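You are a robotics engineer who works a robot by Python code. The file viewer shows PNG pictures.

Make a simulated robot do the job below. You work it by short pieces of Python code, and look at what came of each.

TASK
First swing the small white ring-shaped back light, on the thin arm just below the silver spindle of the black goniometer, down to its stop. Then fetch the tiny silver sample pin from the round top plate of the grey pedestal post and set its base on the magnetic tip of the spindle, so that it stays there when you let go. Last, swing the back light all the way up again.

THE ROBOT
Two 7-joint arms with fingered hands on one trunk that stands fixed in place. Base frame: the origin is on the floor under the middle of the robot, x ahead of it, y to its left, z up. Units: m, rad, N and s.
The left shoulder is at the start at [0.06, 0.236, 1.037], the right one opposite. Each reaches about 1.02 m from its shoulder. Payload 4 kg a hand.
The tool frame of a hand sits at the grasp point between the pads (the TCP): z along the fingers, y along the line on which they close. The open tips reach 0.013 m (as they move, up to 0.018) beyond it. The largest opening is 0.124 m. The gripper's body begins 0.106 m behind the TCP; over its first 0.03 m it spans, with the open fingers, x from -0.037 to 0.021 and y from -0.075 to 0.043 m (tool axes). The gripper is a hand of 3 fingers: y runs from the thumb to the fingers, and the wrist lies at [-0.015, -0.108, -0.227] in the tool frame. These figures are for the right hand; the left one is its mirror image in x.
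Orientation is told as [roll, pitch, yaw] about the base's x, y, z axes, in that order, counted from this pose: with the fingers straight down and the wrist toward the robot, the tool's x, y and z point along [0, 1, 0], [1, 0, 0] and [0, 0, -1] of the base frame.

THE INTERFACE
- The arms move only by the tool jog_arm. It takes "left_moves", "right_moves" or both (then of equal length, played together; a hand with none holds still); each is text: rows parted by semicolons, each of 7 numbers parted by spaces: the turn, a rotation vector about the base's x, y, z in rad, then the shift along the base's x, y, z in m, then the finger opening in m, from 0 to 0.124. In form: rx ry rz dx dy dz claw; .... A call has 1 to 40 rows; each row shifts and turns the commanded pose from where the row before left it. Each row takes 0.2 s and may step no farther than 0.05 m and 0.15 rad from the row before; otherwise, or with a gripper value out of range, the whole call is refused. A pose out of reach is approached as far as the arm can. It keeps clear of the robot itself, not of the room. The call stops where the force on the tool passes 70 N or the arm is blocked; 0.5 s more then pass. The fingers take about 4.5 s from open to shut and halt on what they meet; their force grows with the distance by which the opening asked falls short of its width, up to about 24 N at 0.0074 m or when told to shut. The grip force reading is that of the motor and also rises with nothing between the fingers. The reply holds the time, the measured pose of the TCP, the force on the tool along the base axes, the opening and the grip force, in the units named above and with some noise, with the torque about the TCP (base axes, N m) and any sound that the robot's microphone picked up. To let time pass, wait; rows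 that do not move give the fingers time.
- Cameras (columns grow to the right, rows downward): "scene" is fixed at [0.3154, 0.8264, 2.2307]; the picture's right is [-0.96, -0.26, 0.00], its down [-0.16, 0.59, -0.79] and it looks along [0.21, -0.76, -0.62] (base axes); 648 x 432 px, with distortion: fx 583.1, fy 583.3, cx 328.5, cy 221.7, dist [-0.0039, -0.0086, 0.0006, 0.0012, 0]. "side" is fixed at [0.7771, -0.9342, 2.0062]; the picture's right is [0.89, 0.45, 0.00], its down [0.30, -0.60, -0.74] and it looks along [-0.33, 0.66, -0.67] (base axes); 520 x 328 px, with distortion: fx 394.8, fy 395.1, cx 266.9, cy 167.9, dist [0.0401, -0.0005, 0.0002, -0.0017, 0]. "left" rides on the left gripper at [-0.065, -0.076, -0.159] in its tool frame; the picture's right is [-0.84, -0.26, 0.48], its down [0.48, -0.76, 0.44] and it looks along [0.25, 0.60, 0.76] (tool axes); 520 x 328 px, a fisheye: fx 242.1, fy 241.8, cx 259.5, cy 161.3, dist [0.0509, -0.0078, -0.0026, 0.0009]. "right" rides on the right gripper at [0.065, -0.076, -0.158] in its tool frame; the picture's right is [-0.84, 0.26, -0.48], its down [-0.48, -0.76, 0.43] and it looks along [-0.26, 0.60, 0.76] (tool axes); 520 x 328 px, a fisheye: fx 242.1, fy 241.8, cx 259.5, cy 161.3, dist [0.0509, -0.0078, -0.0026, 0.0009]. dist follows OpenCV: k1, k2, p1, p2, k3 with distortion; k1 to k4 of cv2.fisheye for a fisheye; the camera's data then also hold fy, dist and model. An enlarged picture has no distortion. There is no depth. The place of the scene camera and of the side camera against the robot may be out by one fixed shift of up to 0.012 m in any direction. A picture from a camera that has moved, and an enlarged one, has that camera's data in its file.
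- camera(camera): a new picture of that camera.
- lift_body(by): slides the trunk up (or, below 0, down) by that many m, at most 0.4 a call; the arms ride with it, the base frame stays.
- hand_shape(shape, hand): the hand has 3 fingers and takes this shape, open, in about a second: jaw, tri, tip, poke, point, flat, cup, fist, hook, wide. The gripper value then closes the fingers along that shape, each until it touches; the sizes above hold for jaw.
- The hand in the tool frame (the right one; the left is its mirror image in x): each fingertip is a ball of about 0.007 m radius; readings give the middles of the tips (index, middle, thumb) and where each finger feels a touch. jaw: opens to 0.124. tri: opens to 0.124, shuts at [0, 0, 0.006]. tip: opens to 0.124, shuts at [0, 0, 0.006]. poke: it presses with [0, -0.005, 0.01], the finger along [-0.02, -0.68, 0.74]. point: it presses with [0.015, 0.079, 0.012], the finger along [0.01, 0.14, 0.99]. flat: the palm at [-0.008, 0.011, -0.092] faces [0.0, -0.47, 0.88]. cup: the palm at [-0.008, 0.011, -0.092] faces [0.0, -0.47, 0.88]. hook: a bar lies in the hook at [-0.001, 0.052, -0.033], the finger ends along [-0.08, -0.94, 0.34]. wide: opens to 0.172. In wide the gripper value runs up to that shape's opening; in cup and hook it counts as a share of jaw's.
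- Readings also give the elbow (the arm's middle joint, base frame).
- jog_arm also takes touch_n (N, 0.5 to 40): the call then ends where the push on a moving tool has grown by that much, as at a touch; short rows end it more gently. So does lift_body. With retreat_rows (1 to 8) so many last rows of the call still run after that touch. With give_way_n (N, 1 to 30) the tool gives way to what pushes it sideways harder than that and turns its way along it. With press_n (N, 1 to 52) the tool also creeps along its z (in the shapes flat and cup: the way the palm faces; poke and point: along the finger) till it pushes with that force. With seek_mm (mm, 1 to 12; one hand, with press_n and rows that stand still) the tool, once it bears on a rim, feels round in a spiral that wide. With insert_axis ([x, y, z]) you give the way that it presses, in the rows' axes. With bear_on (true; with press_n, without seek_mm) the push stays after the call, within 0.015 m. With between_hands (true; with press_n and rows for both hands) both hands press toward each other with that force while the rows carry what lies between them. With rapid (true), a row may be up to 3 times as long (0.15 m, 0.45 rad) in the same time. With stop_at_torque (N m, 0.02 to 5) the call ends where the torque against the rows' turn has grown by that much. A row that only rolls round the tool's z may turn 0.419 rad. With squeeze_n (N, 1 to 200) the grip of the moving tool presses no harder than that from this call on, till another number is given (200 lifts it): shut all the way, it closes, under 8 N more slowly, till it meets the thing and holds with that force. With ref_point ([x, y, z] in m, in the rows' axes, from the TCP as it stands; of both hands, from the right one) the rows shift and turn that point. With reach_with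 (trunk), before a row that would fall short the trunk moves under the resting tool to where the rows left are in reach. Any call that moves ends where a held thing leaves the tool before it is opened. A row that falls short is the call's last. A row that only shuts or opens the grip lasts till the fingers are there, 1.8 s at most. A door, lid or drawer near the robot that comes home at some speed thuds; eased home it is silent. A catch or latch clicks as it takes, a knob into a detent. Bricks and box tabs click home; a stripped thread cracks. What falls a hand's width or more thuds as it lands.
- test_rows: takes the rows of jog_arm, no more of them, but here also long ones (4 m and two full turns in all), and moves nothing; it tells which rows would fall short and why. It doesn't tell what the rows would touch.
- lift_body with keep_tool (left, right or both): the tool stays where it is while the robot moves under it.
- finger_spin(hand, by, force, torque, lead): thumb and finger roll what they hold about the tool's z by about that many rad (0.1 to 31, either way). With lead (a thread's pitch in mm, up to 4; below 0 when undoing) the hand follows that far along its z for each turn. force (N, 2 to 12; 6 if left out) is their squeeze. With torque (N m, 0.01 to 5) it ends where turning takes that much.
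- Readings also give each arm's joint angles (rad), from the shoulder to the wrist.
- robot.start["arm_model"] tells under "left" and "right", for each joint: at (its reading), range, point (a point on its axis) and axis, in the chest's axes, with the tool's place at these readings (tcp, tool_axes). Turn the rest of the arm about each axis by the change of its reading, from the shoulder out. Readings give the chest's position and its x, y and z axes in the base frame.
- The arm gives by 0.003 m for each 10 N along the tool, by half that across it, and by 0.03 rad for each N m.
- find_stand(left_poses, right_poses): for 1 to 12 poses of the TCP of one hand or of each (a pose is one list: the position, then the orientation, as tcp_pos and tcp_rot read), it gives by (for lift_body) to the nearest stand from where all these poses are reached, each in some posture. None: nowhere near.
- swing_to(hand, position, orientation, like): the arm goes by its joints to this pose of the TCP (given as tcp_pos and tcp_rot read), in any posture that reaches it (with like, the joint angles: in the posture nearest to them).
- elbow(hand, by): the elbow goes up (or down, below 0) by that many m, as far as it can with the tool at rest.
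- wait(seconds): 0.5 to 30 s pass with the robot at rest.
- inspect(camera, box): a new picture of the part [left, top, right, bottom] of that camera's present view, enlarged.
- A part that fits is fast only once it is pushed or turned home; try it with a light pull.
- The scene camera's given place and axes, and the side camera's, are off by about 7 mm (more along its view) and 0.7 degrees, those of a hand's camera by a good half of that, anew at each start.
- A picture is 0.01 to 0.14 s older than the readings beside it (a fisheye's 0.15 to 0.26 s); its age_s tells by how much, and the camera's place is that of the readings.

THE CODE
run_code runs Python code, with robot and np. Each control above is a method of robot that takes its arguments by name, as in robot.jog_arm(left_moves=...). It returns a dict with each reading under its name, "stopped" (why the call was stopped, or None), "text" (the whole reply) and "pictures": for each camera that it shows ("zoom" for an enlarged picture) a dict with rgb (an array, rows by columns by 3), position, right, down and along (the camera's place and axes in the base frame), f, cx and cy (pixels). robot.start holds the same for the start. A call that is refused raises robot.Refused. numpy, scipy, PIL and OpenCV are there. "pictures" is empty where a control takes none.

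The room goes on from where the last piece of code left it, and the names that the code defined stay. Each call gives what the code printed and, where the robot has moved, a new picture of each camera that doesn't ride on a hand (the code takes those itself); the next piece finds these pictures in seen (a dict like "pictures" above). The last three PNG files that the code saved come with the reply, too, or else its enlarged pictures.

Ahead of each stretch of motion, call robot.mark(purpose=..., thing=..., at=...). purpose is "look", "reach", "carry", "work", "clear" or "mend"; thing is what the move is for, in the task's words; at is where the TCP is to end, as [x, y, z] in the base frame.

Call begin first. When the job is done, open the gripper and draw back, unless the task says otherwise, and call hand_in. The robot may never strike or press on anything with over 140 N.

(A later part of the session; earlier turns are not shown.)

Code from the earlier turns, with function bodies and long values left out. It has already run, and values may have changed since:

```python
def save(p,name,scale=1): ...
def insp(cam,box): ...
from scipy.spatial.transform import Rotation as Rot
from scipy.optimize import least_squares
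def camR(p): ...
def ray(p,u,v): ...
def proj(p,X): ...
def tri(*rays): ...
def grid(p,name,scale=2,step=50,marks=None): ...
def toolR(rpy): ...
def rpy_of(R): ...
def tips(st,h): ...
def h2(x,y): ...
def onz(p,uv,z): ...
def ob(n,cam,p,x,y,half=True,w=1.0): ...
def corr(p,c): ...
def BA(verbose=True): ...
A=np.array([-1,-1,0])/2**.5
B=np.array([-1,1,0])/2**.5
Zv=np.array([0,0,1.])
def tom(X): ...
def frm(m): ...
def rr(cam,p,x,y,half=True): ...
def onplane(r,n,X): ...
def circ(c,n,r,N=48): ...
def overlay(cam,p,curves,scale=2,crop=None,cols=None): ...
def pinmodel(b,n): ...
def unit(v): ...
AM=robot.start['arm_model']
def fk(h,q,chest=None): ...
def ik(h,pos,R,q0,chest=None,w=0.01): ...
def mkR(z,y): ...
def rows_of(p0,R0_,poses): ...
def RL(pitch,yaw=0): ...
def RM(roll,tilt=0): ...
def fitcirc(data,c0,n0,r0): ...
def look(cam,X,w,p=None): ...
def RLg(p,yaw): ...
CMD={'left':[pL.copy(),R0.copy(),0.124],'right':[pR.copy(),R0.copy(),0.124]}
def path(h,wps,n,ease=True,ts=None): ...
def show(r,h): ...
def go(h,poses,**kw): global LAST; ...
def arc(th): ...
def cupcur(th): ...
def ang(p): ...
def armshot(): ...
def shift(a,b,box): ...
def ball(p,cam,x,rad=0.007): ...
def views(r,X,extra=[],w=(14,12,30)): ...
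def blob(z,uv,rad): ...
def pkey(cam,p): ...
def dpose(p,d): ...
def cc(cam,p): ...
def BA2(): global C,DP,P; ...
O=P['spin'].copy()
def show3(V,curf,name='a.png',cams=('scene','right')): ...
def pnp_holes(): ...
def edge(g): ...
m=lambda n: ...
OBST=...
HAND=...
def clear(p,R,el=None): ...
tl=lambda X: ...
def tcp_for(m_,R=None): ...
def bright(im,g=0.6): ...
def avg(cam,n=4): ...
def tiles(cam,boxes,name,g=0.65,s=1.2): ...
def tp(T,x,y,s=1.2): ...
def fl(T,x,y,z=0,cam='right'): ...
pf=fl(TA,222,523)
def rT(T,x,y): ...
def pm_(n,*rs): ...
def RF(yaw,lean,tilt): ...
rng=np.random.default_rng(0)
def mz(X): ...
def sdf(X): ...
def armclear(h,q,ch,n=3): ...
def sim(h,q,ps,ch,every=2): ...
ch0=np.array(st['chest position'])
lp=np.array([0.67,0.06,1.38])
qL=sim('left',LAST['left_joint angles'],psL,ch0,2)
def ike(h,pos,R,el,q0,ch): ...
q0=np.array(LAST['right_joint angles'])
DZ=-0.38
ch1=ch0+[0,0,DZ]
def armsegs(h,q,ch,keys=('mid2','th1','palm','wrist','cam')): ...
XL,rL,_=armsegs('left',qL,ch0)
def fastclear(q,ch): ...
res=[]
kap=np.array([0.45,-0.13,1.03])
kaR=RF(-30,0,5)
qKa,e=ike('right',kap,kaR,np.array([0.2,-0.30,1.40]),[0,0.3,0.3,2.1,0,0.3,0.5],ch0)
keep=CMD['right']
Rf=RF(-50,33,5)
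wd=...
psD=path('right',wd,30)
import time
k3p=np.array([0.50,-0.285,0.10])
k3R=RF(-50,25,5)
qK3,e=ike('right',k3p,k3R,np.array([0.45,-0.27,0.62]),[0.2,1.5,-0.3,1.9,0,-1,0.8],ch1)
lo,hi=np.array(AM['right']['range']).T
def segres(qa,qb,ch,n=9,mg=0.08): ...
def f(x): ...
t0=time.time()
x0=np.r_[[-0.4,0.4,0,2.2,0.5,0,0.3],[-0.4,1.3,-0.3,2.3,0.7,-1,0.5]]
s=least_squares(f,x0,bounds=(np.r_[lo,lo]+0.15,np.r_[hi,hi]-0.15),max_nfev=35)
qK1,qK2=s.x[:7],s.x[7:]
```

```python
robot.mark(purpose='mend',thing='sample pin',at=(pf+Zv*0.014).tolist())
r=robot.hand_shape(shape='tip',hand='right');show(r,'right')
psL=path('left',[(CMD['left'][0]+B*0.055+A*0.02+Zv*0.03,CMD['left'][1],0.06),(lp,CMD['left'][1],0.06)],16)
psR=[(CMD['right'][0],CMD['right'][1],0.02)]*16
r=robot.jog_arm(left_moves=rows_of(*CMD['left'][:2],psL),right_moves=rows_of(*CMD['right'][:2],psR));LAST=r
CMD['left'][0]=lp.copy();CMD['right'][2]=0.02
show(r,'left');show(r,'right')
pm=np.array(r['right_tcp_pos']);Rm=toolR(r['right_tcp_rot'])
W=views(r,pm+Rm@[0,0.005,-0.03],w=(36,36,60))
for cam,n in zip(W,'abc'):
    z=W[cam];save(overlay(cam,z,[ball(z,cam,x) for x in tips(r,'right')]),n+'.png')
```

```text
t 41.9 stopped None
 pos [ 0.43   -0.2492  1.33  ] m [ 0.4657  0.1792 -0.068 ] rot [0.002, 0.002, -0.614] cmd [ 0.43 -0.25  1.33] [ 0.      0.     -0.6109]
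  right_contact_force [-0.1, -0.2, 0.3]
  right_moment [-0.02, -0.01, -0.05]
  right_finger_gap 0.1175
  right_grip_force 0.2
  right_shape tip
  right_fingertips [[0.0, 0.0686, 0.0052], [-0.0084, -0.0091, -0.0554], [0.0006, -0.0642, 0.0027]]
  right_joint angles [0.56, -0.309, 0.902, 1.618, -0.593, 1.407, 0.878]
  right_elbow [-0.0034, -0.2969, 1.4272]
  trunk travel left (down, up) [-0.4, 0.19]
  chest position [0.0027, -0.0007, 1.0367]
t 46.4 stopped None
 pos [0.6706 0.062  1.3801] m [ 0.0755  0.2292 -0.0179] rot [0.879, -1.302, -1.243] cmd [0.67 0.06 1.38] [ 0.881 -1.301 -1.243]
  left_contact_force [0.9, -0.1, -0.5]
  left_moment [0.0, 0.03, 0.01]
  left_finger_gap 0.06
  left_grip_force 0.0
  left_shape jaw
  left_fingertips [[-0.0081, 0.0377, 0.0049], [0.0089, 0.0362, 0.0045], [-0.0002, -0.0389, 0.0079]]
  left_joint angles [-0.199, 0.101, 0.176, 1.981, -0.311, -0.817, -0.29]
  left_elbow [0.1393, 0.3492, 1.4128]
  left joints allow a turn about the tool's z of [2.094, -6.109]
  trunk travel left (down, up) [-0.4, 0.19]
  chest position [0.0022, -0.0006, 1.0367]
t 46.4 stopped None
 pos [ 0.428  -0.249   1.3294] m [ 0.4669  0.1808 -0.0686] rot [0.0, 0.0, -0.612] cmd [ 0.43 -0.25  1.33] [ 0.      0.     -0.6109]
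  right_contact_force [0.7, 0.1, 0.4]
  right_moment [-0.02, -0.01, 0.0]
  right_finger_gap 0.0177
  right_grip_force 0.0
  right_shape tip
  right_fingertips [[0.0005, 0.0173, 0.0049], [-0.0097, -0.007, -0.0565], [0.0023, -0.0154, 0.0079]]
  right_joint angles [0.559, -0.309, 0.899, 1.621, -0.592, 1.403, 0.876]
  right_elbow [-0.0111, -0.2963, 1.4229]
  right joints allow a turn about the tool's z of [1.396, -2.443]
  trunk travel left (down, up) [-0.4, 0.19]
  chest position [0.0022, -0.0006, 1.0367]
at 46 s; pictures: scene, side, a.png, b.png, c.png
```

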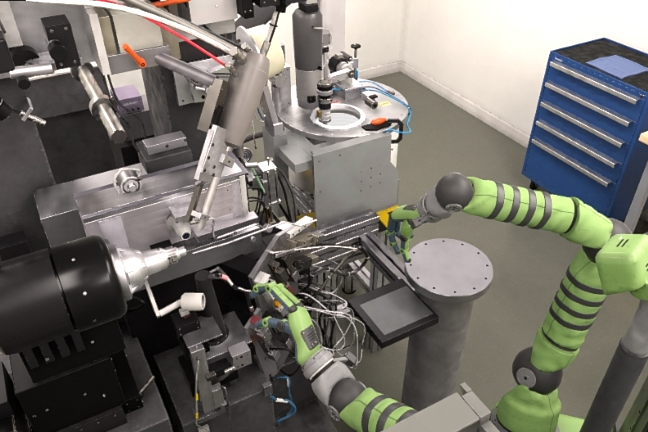

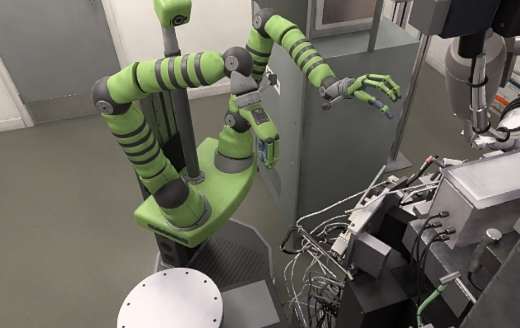

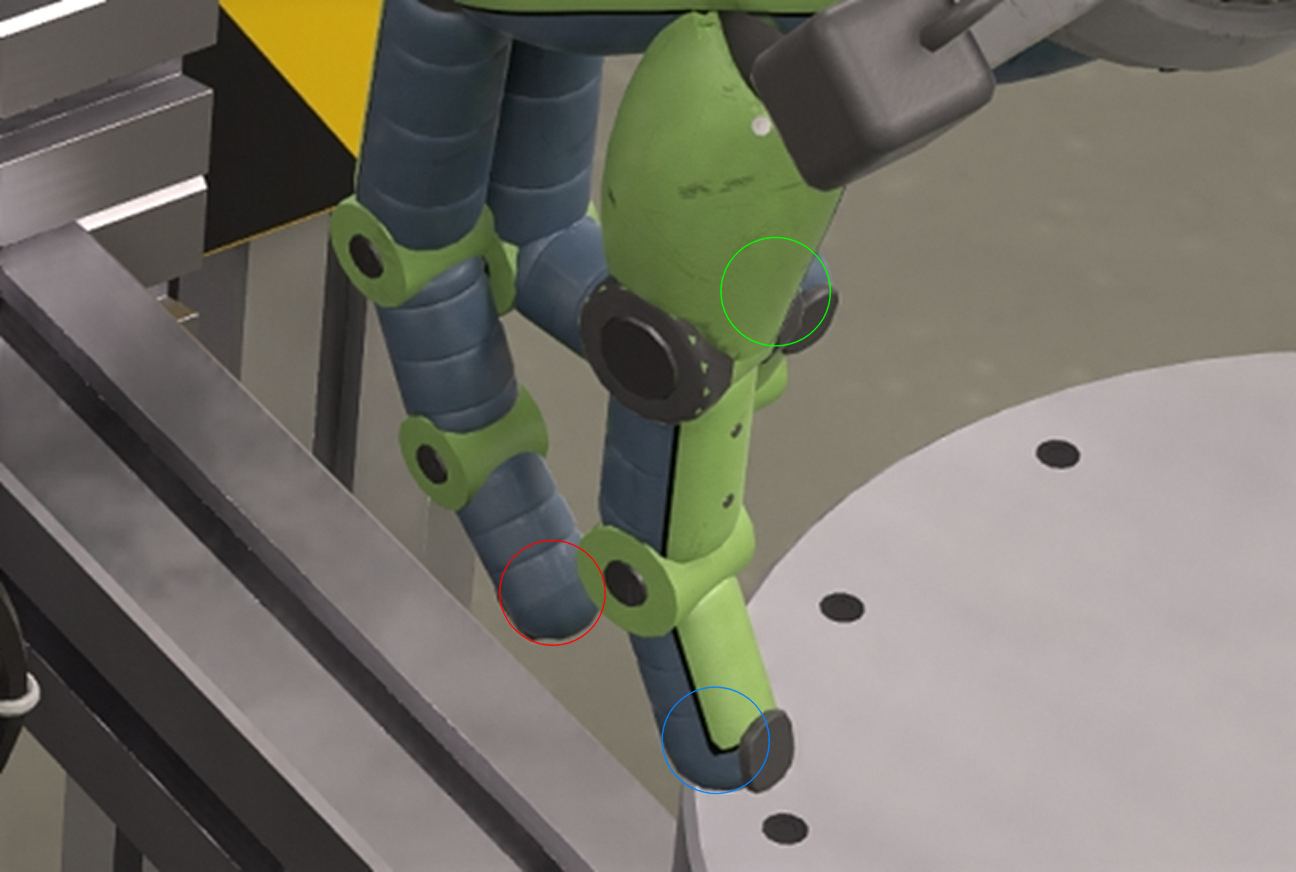

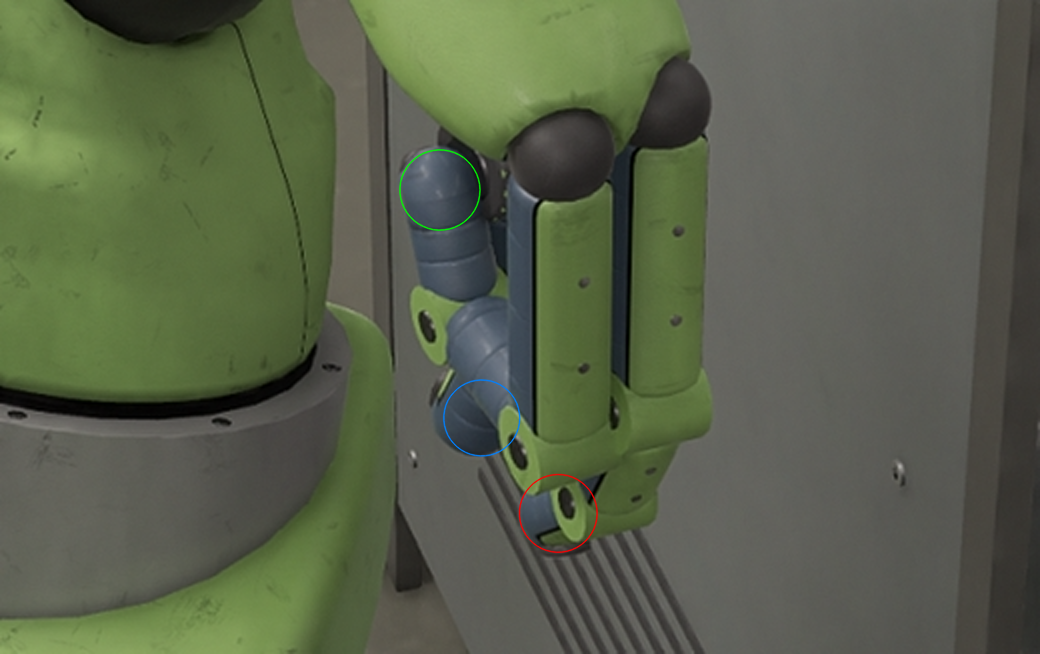

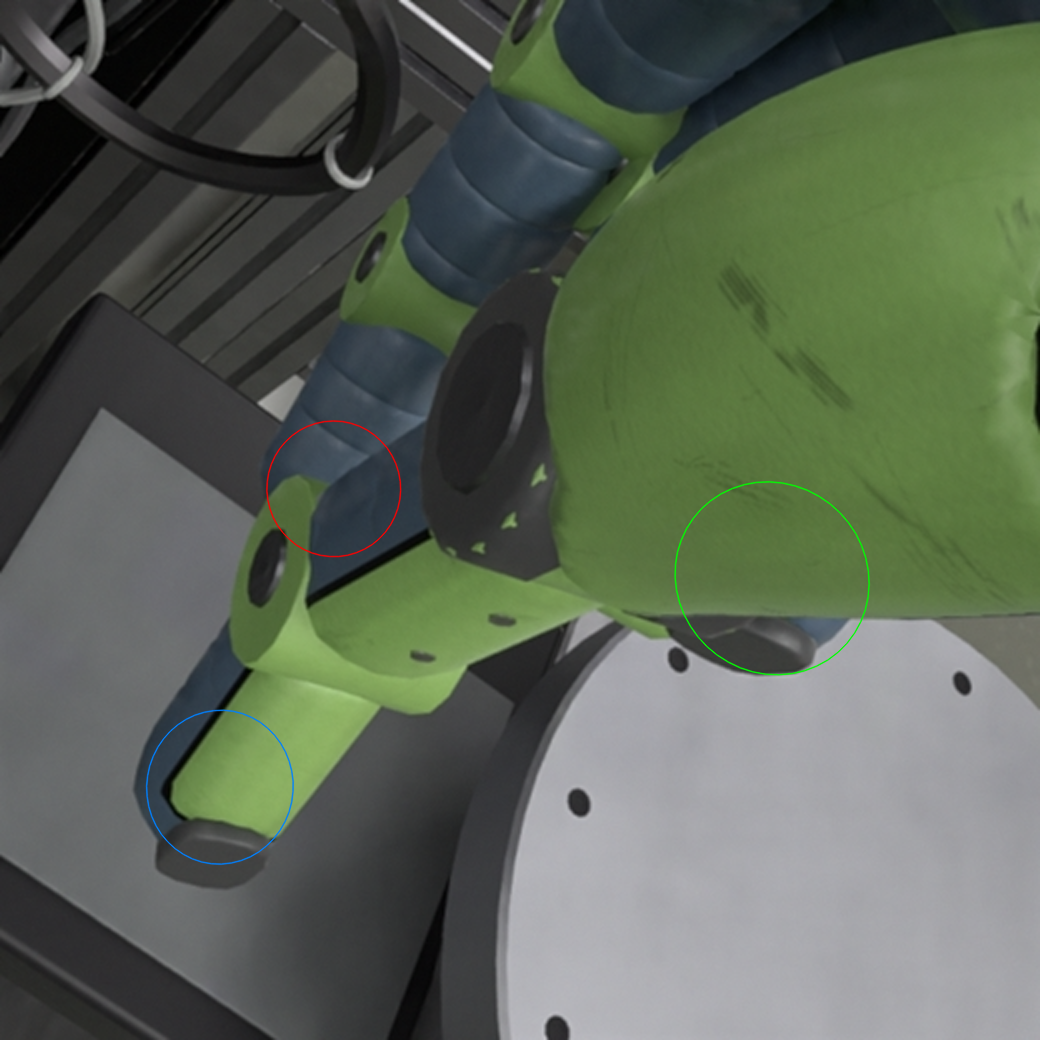

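```python
def contact(a,b,he,rp=0.0049):
    s=a+(b-a)*np.linspace(0,1,200)[:,None];best=None
    for r_,h1 in((rp,he),(0.006,0.0032)):
        rad=np.linalg.norm(s[:,:2],axis=1);c=np.c_[s[:,:2]*(np.minimum(rad,r_)/rad)[:,None],np.clip(s[:,2],0,h1)]
        d=np.linalg.norm(s-c,axis=1);i=d.argmin()
        if best is None or d[i]<best[0]: best=(d[i],c[i],unit(c[i]-s[i]))
    return best
from scipy.optimize import brentq
TH=(np.array([.002,-.012,.0078]),np.array([.0018,-.004,-.018]));IX=(np.array([.0005,.012,.0048]),np.array([.003,.026,-.014]))
def pinch(ln,ti,h,dx,he):
    R=RF(0,ln,ti);Rw=toolR([0,0,0]);mid=R@(TH[0]+IX[0])/2
    p=-mid+[0,0,h]+Rw[:,0]*dx;y=R[:,1];out=[]
    for (a,b) in (TH,IX):
        s=brentq(lambda s:contact(p+R@a+y*s,p+R@b+y*s,he)[0]-0.0066,-0.004,0.004)
        out.append(contact(p+R@a+y*s,p+R@b+y*s,he)+(p+R@a+y*s,p+R@b+y*s))
    L=unit(out[1][1]-out[0][1]);an=np.degrees([np.arccos(L@out[0][2]),np.arccos(-L@out[1][2])])
    sg=out[0][3]+(out[0][4]-out[0][3])*np.linspace(0,1,100)[:,None]
    return np.round(an,0),round((np.linalg.norm(sg-[0,0,.021],axis=1).min()-0.0074)*1e3,1),np.round([out[0][3][2]*1e3,out[1][3][2]*1e3],1)
for ln in (20,33,45):
  for ti in (1,4):
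    for h in (0.008,0.009):
        print(ln,ti,h,[pinch(ln,ti,h,dx,0.0078)[0].tolist() for dx in (-.002,0,.002)],pinch(ln,ti,h,0,0.0078)[1:],pinch(ln,ti,h,0,0.009)[0])
HAND.update({'idx1':([.0005,.012,.005],[.003,.026,-.014],.009),'idx2':([.003,.026,-.014],[.0075,.039,-.042],.011),'idx3':([.0075,.039,-.042],[.009,.028,-.086],.0115),
'mid1':([-.0097,-.007,-.0565],[-.011,.001,-.032],.01),'mid2':([-.011,.001,-.032],[-.0125,.035,-.036],.011),'mid3':([-.0125,.035,-.036],[-.0125,.032,-.086],.0115)})
def RMT(roll,ln,ti): return RM(np.radians(roll),np.radians(ti))@Rot.from_rotvec([0,np.radians(ln),0]).as_matrix()
OBL={k:OBST.pop(k) for k in ('Lfing','Lwrist')}
OBST['post']=(np.array([.027,.0086,-.095]),np.array([.027,.0086,-.2]),0.022);OBST['hex']=(np.array([.035,.02,-.08]),np.array([.055,.045,-.066]),0.007)
for ln in (20,26,33,40):
    for ro in (45,60,75,90):
        R=RMT(ro,ln,4);p=O+A*0.0065-R@[0.001,0,0.0063];q,e=ik('right',p,R,np.array([0,0.7,0.5,1,-1,.7,2.2]))
        print(ln,ro,clear(p,R,fk('right',q)[2][3])[:3],np.round(q,2),round(e,3))
```

```text
20 1 0.008 [[20.0, 16.0], [19.0, 10.0], [23.0, 12.0]] (np.float64(0.8), array([7.1, 9. ])) [19.  4.]
20 1 0.009 [[21.0, 23.0], [21.0, 19.0], [24.0, 21.0]] (np.float64(0.7), array([ 8.1, 10. ])) [20.  9.]
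20 4 0.008 [[22.0, 13.0], [22.0, 5.0], [26.0, 9.0]] (np.float64(0.2), array([7.7, 8.4])) [19.  5.]
20 4 0.009 [[23.0, 18.0], [24.0, 14.0], [27.0, 16.0]] (np.float64(-0.0), array([8.7, 9.4])) [23.  4.]
33 1 0.008 [[20.0, 16.0], [20.0, 9.0], [25.0, 9.0]] (np.float64(2.6), array([7.4, 8.7])) [17.  6.]
33 1 0.009 [[21.0, 21.0], [22.0, 17.0], [27.0, 17.0]] (np.float64(2.2), array([8.4, 9.7])) [21.  7.]
33 4 0.008 [[23.0, 14.0], [24.0, 5.0], [29.0, 6.0]] (np.float64(2.1), array([8. , 8.1])) [17.  8.]
33 4 0.009 [[24.0, 17.0], [26.0, 11.0], [30.0, 13.0]] (np.float64(1.6), array([9. , 9.1])) [24.  5.]
45 1 0.008 [[20.0, 15.0], [21.0, 8.0], [27.0, 5.0]] (np.float64(4.5), array([7.7, 8.3])) [16.  9.]
45 1 0.009 [[22.0, 19.0], [24.0, 14.0], [30.0, 14.0]] (np.float64(3.8), array([8.7, 9.3])) [21.  7.]
45 4 0.008 [[23.0, 14.0], [25.0, 6.0], [30.0, 3.0]] (np.float64(3.9), array([8.3, 7.7])) [15. 11.]
45 4 0.009 [[25.0, 15.0], [28.0, 9.0], [34.0, 9.0]] (np.float64(3.3), array([9.3, 8.7])) [23.  7.]
20 45 [(0.0052, 'idx3', 'tube'), (0.0057, 'idx2', 'tube'), (0.0159, 'wrist', 'bar')] [-0.69  0.61 -0.51  1.17 -0.62  0.17  3.  ] 0.001
20 60 [(0.0137, 'idx3', 'tube'), (0.0142, 'idx2', 'tube'), (0.0161, 'mid3', 'hex')] [-0.47  0.59 -0.13  1.04 -0.59  0.44  3.  ] 0.001
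20 75 [(0.0083, 'mid3', 'btip'), (0.0113, 'mid3', 'hex'), (0.0144, 'mid2', 'btip')] [-0.37  0.63  0.08  0.87 -0.47  0.69  3.  ] 0.001
20 90 [(0.005, 'mid3', 'btip'), (0.0093, 'mid2', 'btip'), (0.0122, 'mid3', 'hex')] [-0.37  0.72  0.07  0.63 -0.24  0.94  3.  ] 0.001
26 45 [(0.0072, 'idx3', 'tube'), (0.0077, 'idx2', 'tube'), (0.0151, 'mid3', 'post')] [-0.89  0.71 -0.87  1.2  -0.35  0.07  3.  ] 0.001
26 60 [(0.0094, 'mid3', 'hex'), (0.0112, 'mid3', 'btip'), (0.0148, 'mid3', 'post')] [-0.75  0.64 -0.6   1.08 -0.3   0.34  3.  ] 0.001
26 75 [(0.002, 'mid3', 'btip'), (0.0053, 'mid3', 'hex'), (0.0121, 'mid2', 'btip')] [-0.64  0.66 -0.43  0.91 -0.16  0.61  3.  ] 0.001
26 90 [(0.0023, 'mid3', 'btip'), (0.0084, 'mid2', 'btip'), (0.0106, 'mid3', 'hex')] [-0.59  0.75 -0.48  0.65  0.13  0.9   3.  ] 0.001
33 45 [(0.0058, 'palm', 'btip'), (0.0073, 'palm', 'hex'), (0.0092, 'mid3', 'hex')] [-1.02  0.85 -1.14  1.22 -0.06  0.02  3.  ] 0.001
33 60 [(0.0005, 'mid3', 'hex'), (0.0017, 'mid3', 'btip'), (0.009, 'palm', 'btip')] [-0.95  0.77 -0.97  1.1   0.    0.29  3.  ] 0.001
33 75 [(-0.0054, 'mid3', 'btip'), (-0.0005, 'mid3', 'hex'), (0.0107, 'mid2', 'btip')] [-0.86  0.77 -0.89  0.92  0.17  0.59  3.  ] 0.001
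33 90 [(0.001, 'mid3', 'btip'), (0.0081, 'idx3', 'btip'), (0.0089, 'mid2', 'btip')] [-0.78  0.87 -1.08  0.65  0.58  0.94  3.  ] 0.002
40 45 [(-0.0067, 'palm', 'btip'), (-0.0037, 'palm', 'hex'), (0.0002, 'mid3', 'hex')] [-1.08  1.   -1.34  1.22  0.22  0.01  3.  ] 0.001
40 60 [(-0.0095, 'mid3', 'hex'), (-0.0088, 'mid3', 'btip'), (0.0006, 'palm', 'btip')] [-1.05  0.93 -1.26  1.1   0.3   0.3   3.  ] 0.001
40 75 [(-0.0113, 'mid3', 'btip'), (-0.0027, 'mid3', 'hex'), (0.006, 'idx3', 'btip')] [-0.98  0.94 -1.29  0.91  0.52  0.63  3.  ] 0.001
40 90 [(0.0025, 'mid3', 'btip'), (0.0032, 'idx3', 'btip'), (0.006, 'idx2', 'btip')] [-0.84  1.12 -1.83  0.63  1.27  1.12  3.  ] 0.013
at 46 s; pictures: none, as the robot has not moved
```

```python
def swing(h,q,ch):
    global LAST
    p,R,J=fk(h,q,ch)
    r=robot.swing_to(hand=h,position=p.tolist(),orientation=rpy_of(R).tolist(),like=[float(v) for v in q]);LAST=r
    CMD[h]=[p,R,CMD[h][2]];show(r,h);return r
r=swing('right',qK1,ch0);print(np.round(qK1,3))
print([fastclear(np.array(r['right_joint angles']),ch0+[0,0,DZ*s])[:3] for s in (0,0.33,0.66,1)])
print([armclear('left',np.array(r['left_joint angles']),ch0+[0,0,DZ*s],2) for s in (0,0.33,0.66,1)])
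```

```text
t 49.4 stopped None
 pos [0.4323 0.1118 0.9419] m [ 0.2088  0.4329 -0.4561] rot [0.784, 0.444, 0.163] cmd [0.4328 0.1106 0.943 ] [0.778  0.44   0.1593]
  right_contact_force [0.4, 0.7, 0.4]
  right_moment [-0.01, 0.0, 0.03]
  right_finger_gap 0.0143
  right_grip_force 0.0
  right_shape tip
  right_fingertips [[0.0004, 0.0175, 0.0052], [-0.0094, -0.0072, -0.0561], [0.002, -0.013, 0.0065]]
  right_joint angles [-0.227, 0.478, 0.298, 2.218, 0.319, 0.136, 0.382]
  right_elbow [0.2671, -0.2936, 1.3738]
  trunk travel left (down, up) [-0.4, 0.19]
  chest position [0.0014, 0.0007, 1.0359]
[-0.238  0.48   0.287  2.215  0.319  0.137  0.384]
[(np.float64(0.14617638592682722), np.float64(0.1244640590332538), np.float64(0.2112208288678633)), (np.float64(0.13779910608899734), np.float64(0.1244640590332538), np.float64(0.2112208288678633)), (np.float64(0.1212872591295619), np.float64(0.12446405903325403), np.float64(0.2112208288678633)), (np.float64(0.10090017459485284), np.float64(0.12446405903325403), np.float64(0.2112208288678633))]
[[(0.071, 'fore', 'cabinet'), (0.085, 'upper', 'cabinet')], [(0.071, 'fore', 'cabinet'), (0.085, 'upper', 'cabinet')], [(0.071, 'fore', 'cabinet'), (0.079, 'idx1', 'blue')], [(0.071, 'fore', 'cabinet'), (0.079, 'idx1', 'blue')]]
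at 49 s; pictures: scene, side
```

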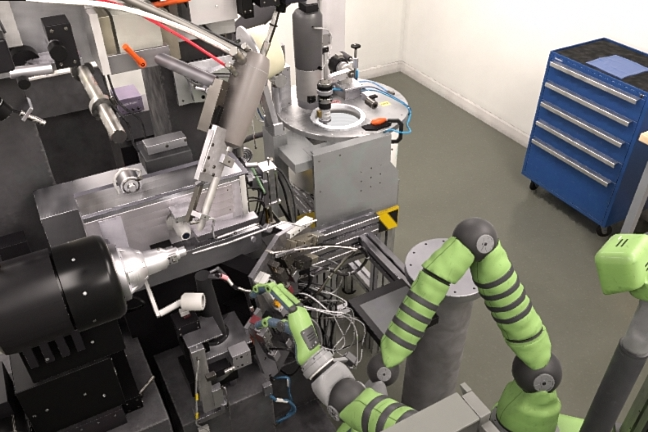

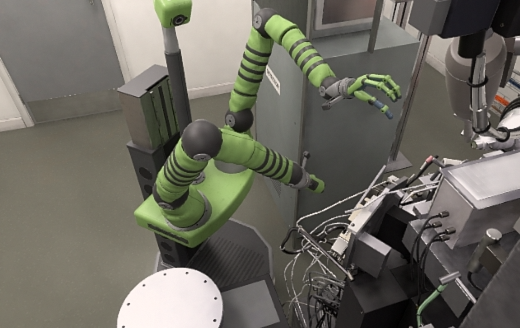

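```python
gA=insp('right',[225,150,335,260])
r=robot.lift_body(by=DZ);LAST=r;CMD['left'][0]=CMD['left'][0]+[0,0,DZ];show(r,'left');print(r['right_fingertips'],r['right_joint angles'])
if not r['stopped']:
    r=swing('right',qK2,ch1);print(np.round(qK2,3))
gB=insp('right',[225,150,335,260])
pr=robot.camera(camera='right')['pictures']['right'];save(bright(pr['rgb']),'a.png',2)
save(np.hstack([gA['rgb'],gB['rgb']]),'b.png',1.3)
F2=look('right',pf+Zv*0.008,16,pr);save(overlay('right',F2,pinmodel(pf,Zv)),'c.png')
```

```text
t 54.6 stopped None
 pos [0.6678 0.0613 1.0016] m [ 0.078   0.2306 -0.3964] rot [0.881, -1.304, -1.244] cmd [0.67 0.06 1.  ] [ 0.881 -1.301 -1.243]
  left_contact_force [0.9, 1.6, -0.6]
  left_moment [0.02, 0.0, 0.0]
  left_finger_gap 0.06
  left_grip_force 0.0
  left_shape jaw
  left_fingertips [[-0.0081, 0.0377, 0.0049], [0.0089, 0.0362, 0.0045], [-0.0002, -0.0389, 0.0079]]
  left_joint angles [-0.197, 0.099, 0.182, 1.981, -0.309, -0.815, -0.291]
  left_elbow [0.1345, 0.3483, 1.0327]
  trunk travel left (down, up) [-0.02, 0.57]
  chest position [0.0002, -0.0007, 0.657]
[[0.0004, 0.0175, 0.0052], [-0.0094, -0.0072, -0.0561], [0.0018, -0.0119, 0.0073]] [-0.243, 0.475, 0.278, 2.217, 0.379, 0.141, 0.326]
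t 58.1 stopped None
 pos [ 0.385  -0.1371  0.1929] m [ 0.4182  0.2903 -1.2051] rot [0.116, 0.277, -0.649] cmd [ 0.3852 -0.1376  0.1927] [ 0.1147  0.2741 -0.6479]
  right_contact_force [-0.6, -0.1, 0.6]
  right_moment [0.0, -0.03, -0.03]
  right_finger_gap 0.0154
  right_grip_force 0.0
  right_shape tip
  right_fingertips [[0.0004, 0.0175, 0.0052], [-0.0094, -0.0072, -0.0561], [0.0014, -0.0143, 0.0081]]
  right_joint angles [-0.401, 1.223, -0.298, 2.391, 0.454, -0.717, 0.581]
  right_elbow [0.4183, -0.1392, 0.7982]
  trunk travel left (down, up) [-0.02, 0.57]
  chest position [0.0003, -0.0006, 0.657]
[-0.416  1.232 -0.306  2.389  0.45  -0.714  0.597]
at 58 s; pictures: scene, side, a.png, b.png, c.png
```

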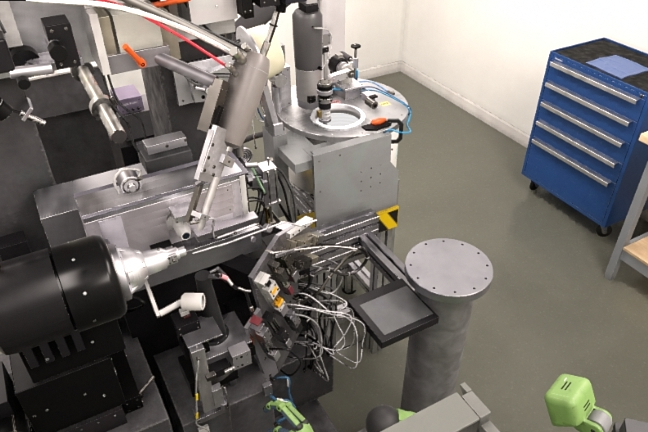

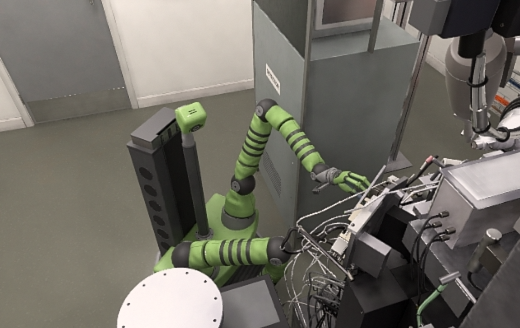

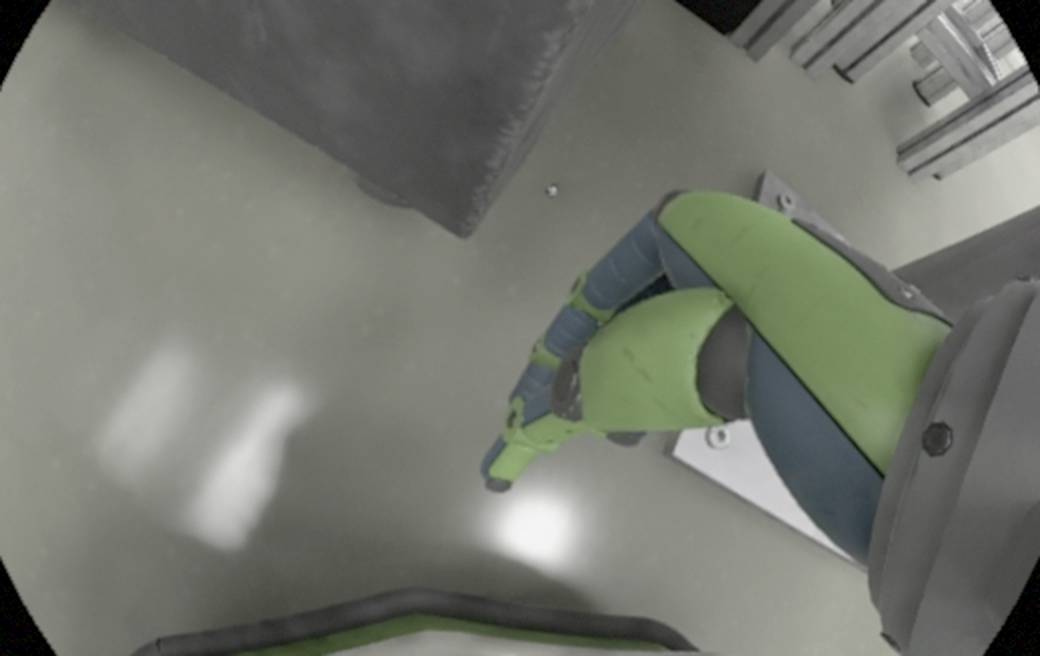

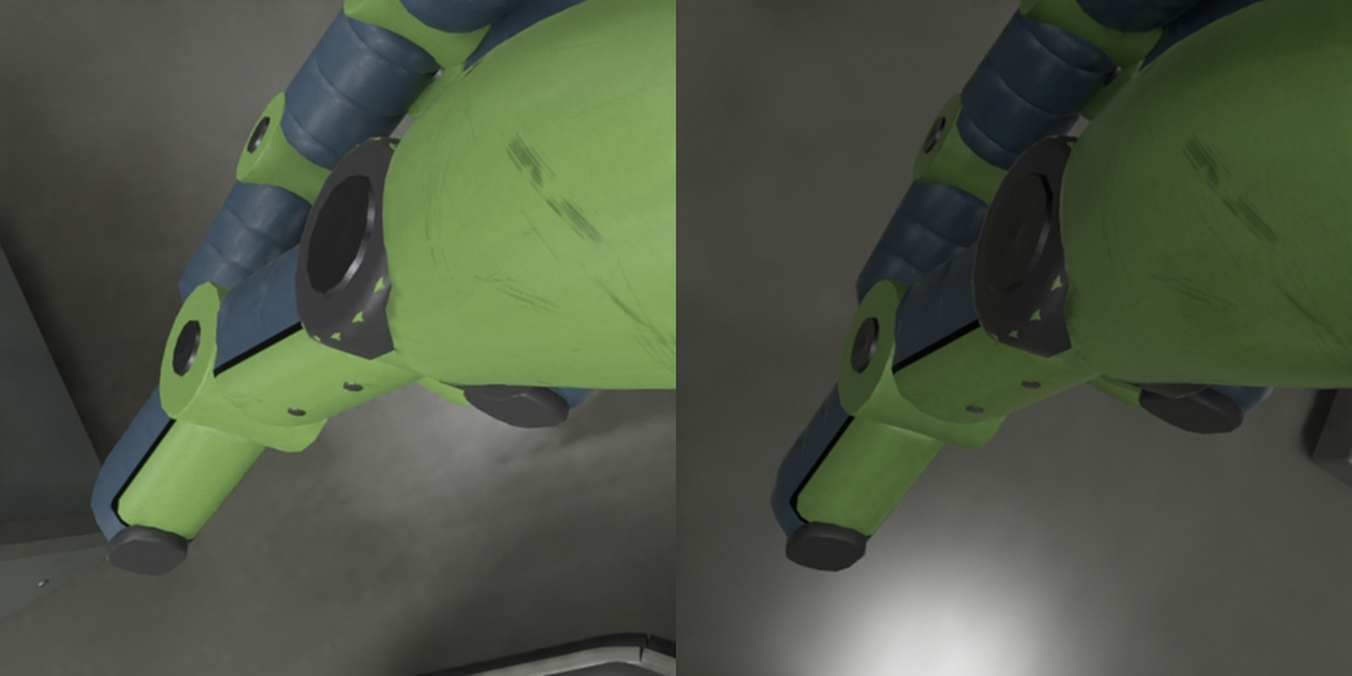

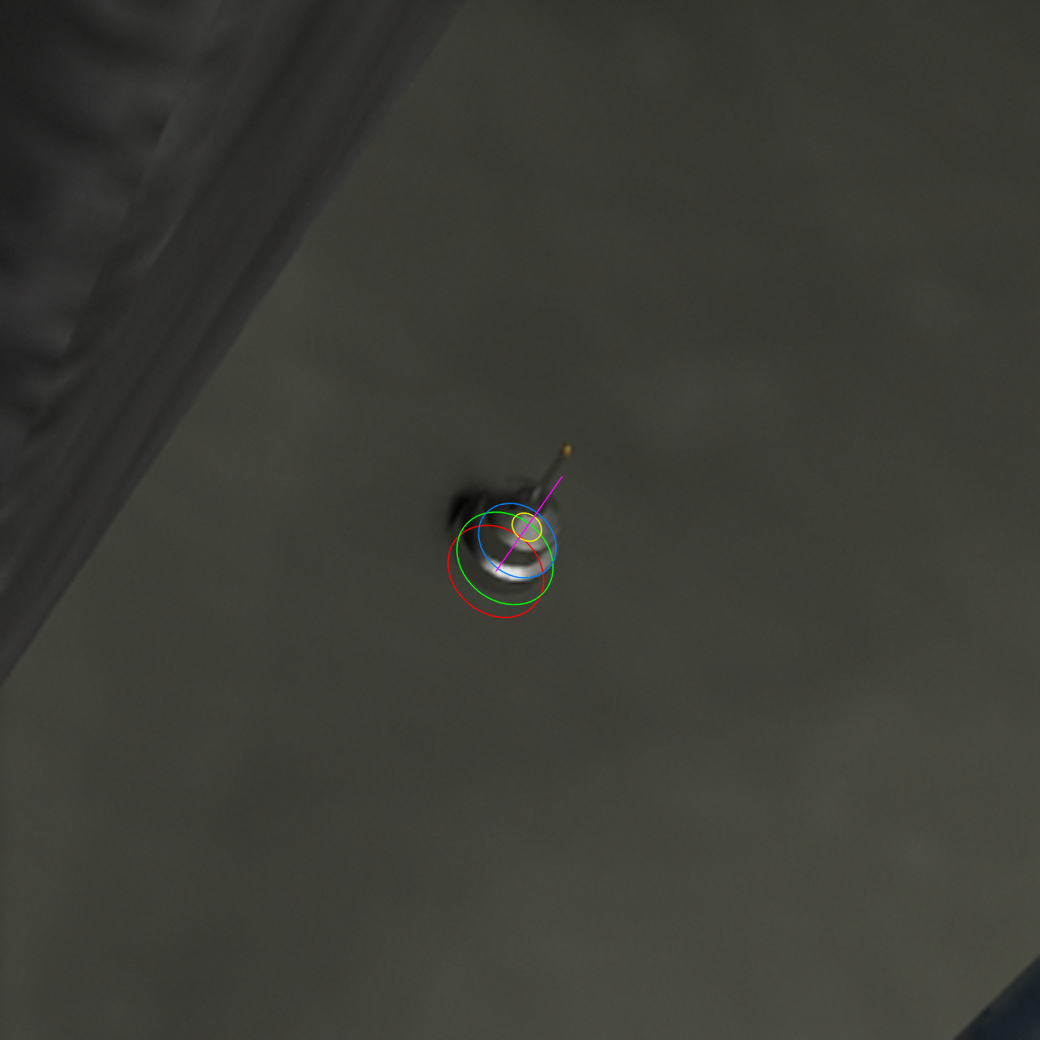

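```python
X=onz(cc('right',F2),h2(567,450),0.021);pf=np.array([X[0],X[1],0.]);print(pf,tom(pf))
print('block corner',tom(onz(cc('right',pr),h2(465,238),0)),tom(onz(cc('right',pr),h2(636,0),0)))
Rf=RF(-55,23,2.5)
k3p=pf+A*0.04+Zv*0.05+B*0.005
qK3,e=ike('right',k3p,Rf,np.array([0.45,-0.26,0.6]),qK3,ch1);print(np.round(qK3,2),e,fk('right',qK3,ch1)[2][3])
qn=np.array(LAST['right_joint angles'])
cl=[armclear('right',qn+(qK3-qn)*s,ch1,1)[0] for s in np.linspace(0,1,15)];print(cl)
qg,e=ik('right',pf+Zv*0.014,Rf,qK3,ch1);print(qg,armclear('right',qg,ch1,5))
if min(cl)[0]>0.025:
    r=swing('right',qK3,ch1);stF3=r
    pr=robot.camera(camera='right')['pictures']['right'];save(bright(pr['rgb']),'a.png',2)
    F3=look('right',pf+Zv*0.008,16,pr);save(bright(overlay('right',F3,pinmodel(pf,Zv))),'c.png')
```

```text
[ 0.5881 -0.2906  0.    ] [ 0.3832  0.0381 -1.398 ]
block corner [ 0.3397  0.1315 -1.398 ] [ 0.3305 -0.352  -1.398 ]
[ 0.03  1.54 -0.45  1.81  0.24 -0.88  0.88] 4.0791748491236435e-06 [ 0.4591 -0.2577  0.6267]
[(0.064, 'th1', 'base'), (0.056, 'idx2', 'granite'), (0.045, 'idx2', 'granite'), (0.04, 'idx2', 'granite'), (0.039, 'idx2', 'granite'), (0.038, 'cam', 'granite'), (0.024, 'cam', 'granite'), (0.012, 'cam', 'granite'), (0.006, 'cam', 'granite'), (0.008, 'cam', 'granite'), (0.013, 'cam', 'granite'), (0.019, 'cam', 'granite'), (0.026, 'cam', 'granite'), (0.033, 'cam', 'granite'), (0.041, 'cam', 'granite')]
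[ 0.0166  1.6314 -0.4339  1.6368  0.3274 -0.7922  0.8307] [(0.001, 'cam', 'granite'), (0.021, 'th1', 'granite'), (0.025, 'idx1', 'granite'), (0.028, 'th2', 'granite'), (0.03, 'idx2', 'granite')]
at 58 s; pictures: none, as the robot has not moved
```

```python
Rf=RF(-30,24,2.5)
k3p=pf+A*0.045+Zv*0.05+B*0.005
qK3,e=ike('right',k3p,Rf,np.array([0.45,-0.26,0.6]),qK3,ch1);print(np.round(qK3,2),e,fk('right',qK3,ch1)[2][3])
cl=[armclear('right',qn+(qK3-qn)*s,ch1,1)[0] for s in np.linspace(0,1,15)];print(cl)
qg,e=ik('right',pf+Zv*0.014,Rf,qK3,ch1);print(qg,armclear('right',qg,ch1,5))
if min(cl)[0]>0.02:
    r=swing('right',qK3,ch1);stF3=r
    pr=robot.camera(camera='right')['pictures']['right'];save(bright(pr['rgb']),'a.png',2)
    F3=look('right',pf+Zv*0.008,16,pr);save(bright(overlay('right',F3,pinmodel(pf,Zv))),'c.png')
```

```text
[ 0.03  1.58 -0.64  1.77 -0.27 -0.97  1.01] 1.966608270518722e-06 [ 0.4577 -0.2567  0.6115]
[(0.064, 'th1', 'base'), (0.052, 'idx3', 'granite'), (0.04, 'idx2', 'granite'), (0.035, 'idx2', 'granite'), (0.033, 'idx2', 'granite'), (0.032, 'idx2', 'granite'), (0.024, 'cam', 'granite'), (0.019, 'cam', 'granite'), (0.022, 'cam', 'granite'), (0.03, 'cam', 'granite'), (0.039, 'cam', 'granite'), (0.045, 'fore', 'granite'), (0.049, 'fore', 'granite'), (0.051, 'upper', 'granite'), (0.052, 'upper', 'granite')]
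[ 0.0198  1.666  -0.6026  1.5978 -0.2111 -0.8618  1.0053] [(0.019, 'idx2', 'granite'), (0.02, 'idx1', 'granite'), (0.022, 'idx3', 'granite'), (0.025, 'th1', 'granite'), (0.029, 'th2', 'granite')]
at 58 s; pictures: none, as the robot has not moved
```

```python
k3p=pf+A*0.055+Zv*0.045+B*0.005
qK3,e=ike('right',k3p,Rf,np.array([0.45,-0.26,0.6]),qK3,ch1)
cl=[armclear('right',qn+(qK3-qn)*s,ch1,1)[0] for s in np.linspace(0,1,15)];print(min(cl))
r=swing('right',qK3,ch1);stF3=r
pr=robot.camera(camera='right')['pictures']['right'];save(bright(pr['rgb']),'a.png',2)
F3=look('right',pf+Zv*0.008,16,pr);save(bright(overlay('right',F3,pinmodel(pf,Zv))),'c.png')
```

```text
(0.023, 'cam', 'granite')
t 60.1 stopped None
 pos [ 0.5449 -0.3255  0.0448] m [ 0.4384  0.044  -1.3532] rot [0.415, 0.044, -0.527] cmd [ 0.5457 -0.326   0.045 ] [ 0.4189  0.0436 -0.5236]
  right_contact_force [-0.2, -0.7, 0.5]
  right_moment [-0.02, 0.03, -0.03]
  right_finger_gap 0.0154
  right_grip_force 0.1
  right_shape tip
  right_fingertips [[0.0004, 0.0175, 0.0052], [-0.0094, -0.0072, -0.0561], [0.0014, -0.0143, 0.0081]]
  right_joint angles [0.077, 1.569, -0.609, 1.763, -0.283, -0.972, 0.958]
  right_elbow [0.4541, -0.2769, 0.6099]
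  trunk travel left (down, up) [-0.02, 0.57]
  chest position [0.0012, 0.0001, 0.6565]
at 60 s; pictures: scene, side, a.png, c.png
```

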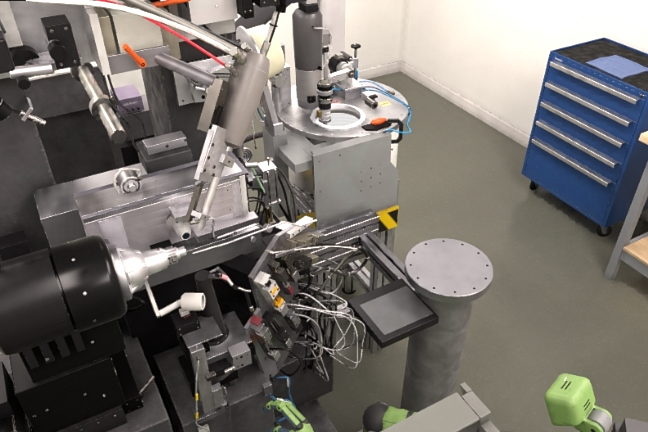

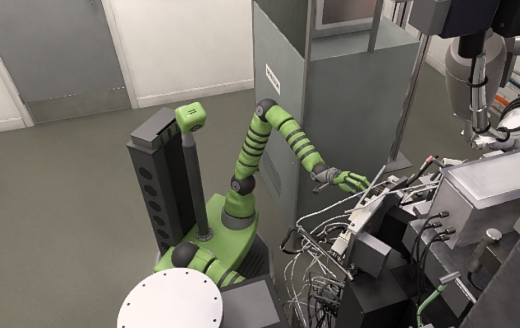

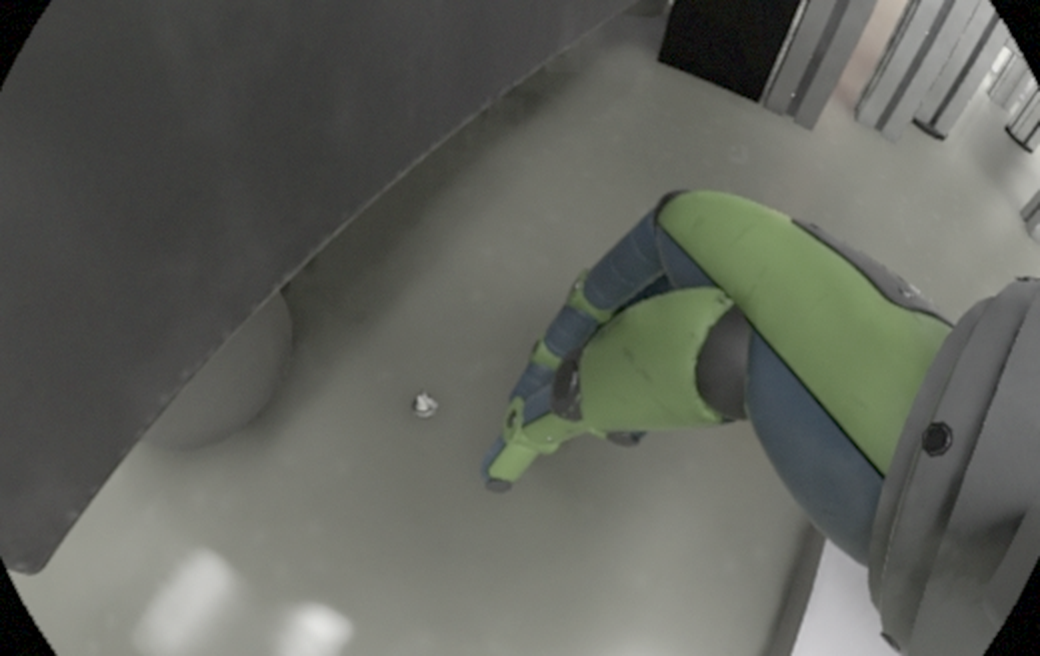

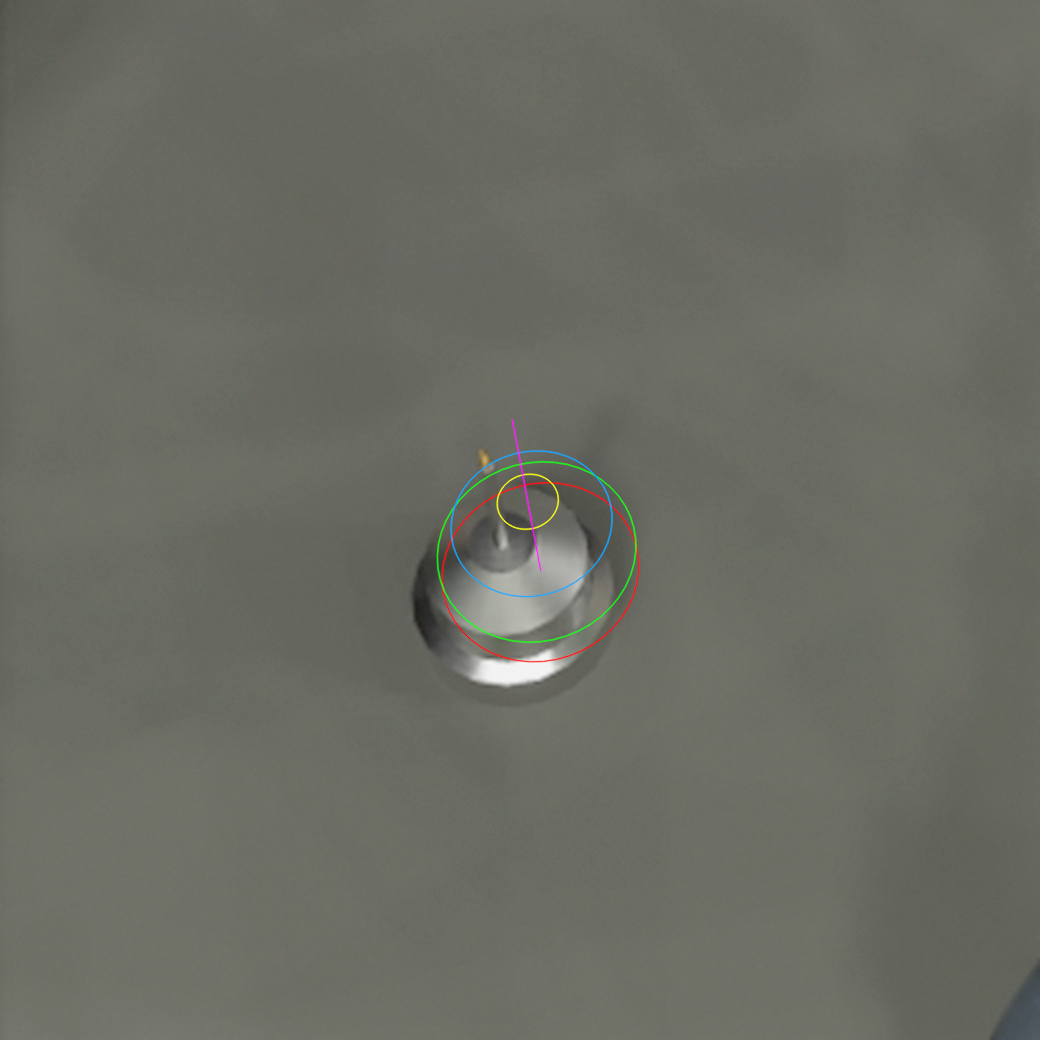

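```python
print(tri(rr('right',F3,484,458),rr('right',F2,567,450)))
X=onz(cc('right',F3),h2(484,458),0.021);X2=onz(cc('right',F3),h2(502,542),0.0101);print(X,X2)
pf=np.array([*(X+X2)[:2]/2,0.])
pm=np.array(stF3['right_tcp_pos']);Rm=toolR(stF3['right_tcp_rot'])
gC=insp('right',[226,184,286,250])
TB_=np.array([[0.0012,0.0178,0.0048],[0.0027,-0.0155,0.0078]])
save(bright(overlay('right',gC,[ball(gC,'right',pm+Rm@x) for x in TB_]+[circ(pm+Rm@np.array([0.0125,-0.0062,-0.018]),Rm[:,0],0.003)])),'a.png')
pmW=np.array([0.428,-0.249,1.3294]);RmW=toolR([0,0,-0.612])
for n,rs in [('thumb',[rr('scene',W['scene'],716,737),rr('side',W['side'],474,418),rr('right',W['right'],207,790)]),('idx',[rr('scene',W['scene'],551,587),rr('side',W['side'],559,510),rr('right',W['right'],329,472)]),('ip',[rr('scene',W['scene'],625,583),rr('right',W['right'],267,567)])]:
    X,e=tri(*rs);print(n,(X-pmW)@RmW,e)
print((cc('right',gC)['position']-pm)@Rm,(cc('right',W['right'])['position']-pmW)@RmW)
```

```text
(array([ 0.5855, -0.2887,  0.024 ]), array([0.0009, 0.0009]))
[ 0.586  -0.2887  0.021 ] [ 0.5858 -0.2888  0.0101]
thumb [ 0.0022 -0.0159  0.0081] [0.0008 0.001  0.0011]
idx [0.0011 0.0177 0.004 ] [0.0005 0.0004 0.0009]
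ip [ 0.0149 -0.0074 -0.0209] [0.0006 0.0006]
[ 0.0707 -0.0778 -0.1626] [ 0.0704 -0.0769 -0.1634]
at 60 s; pictures: a.png
```

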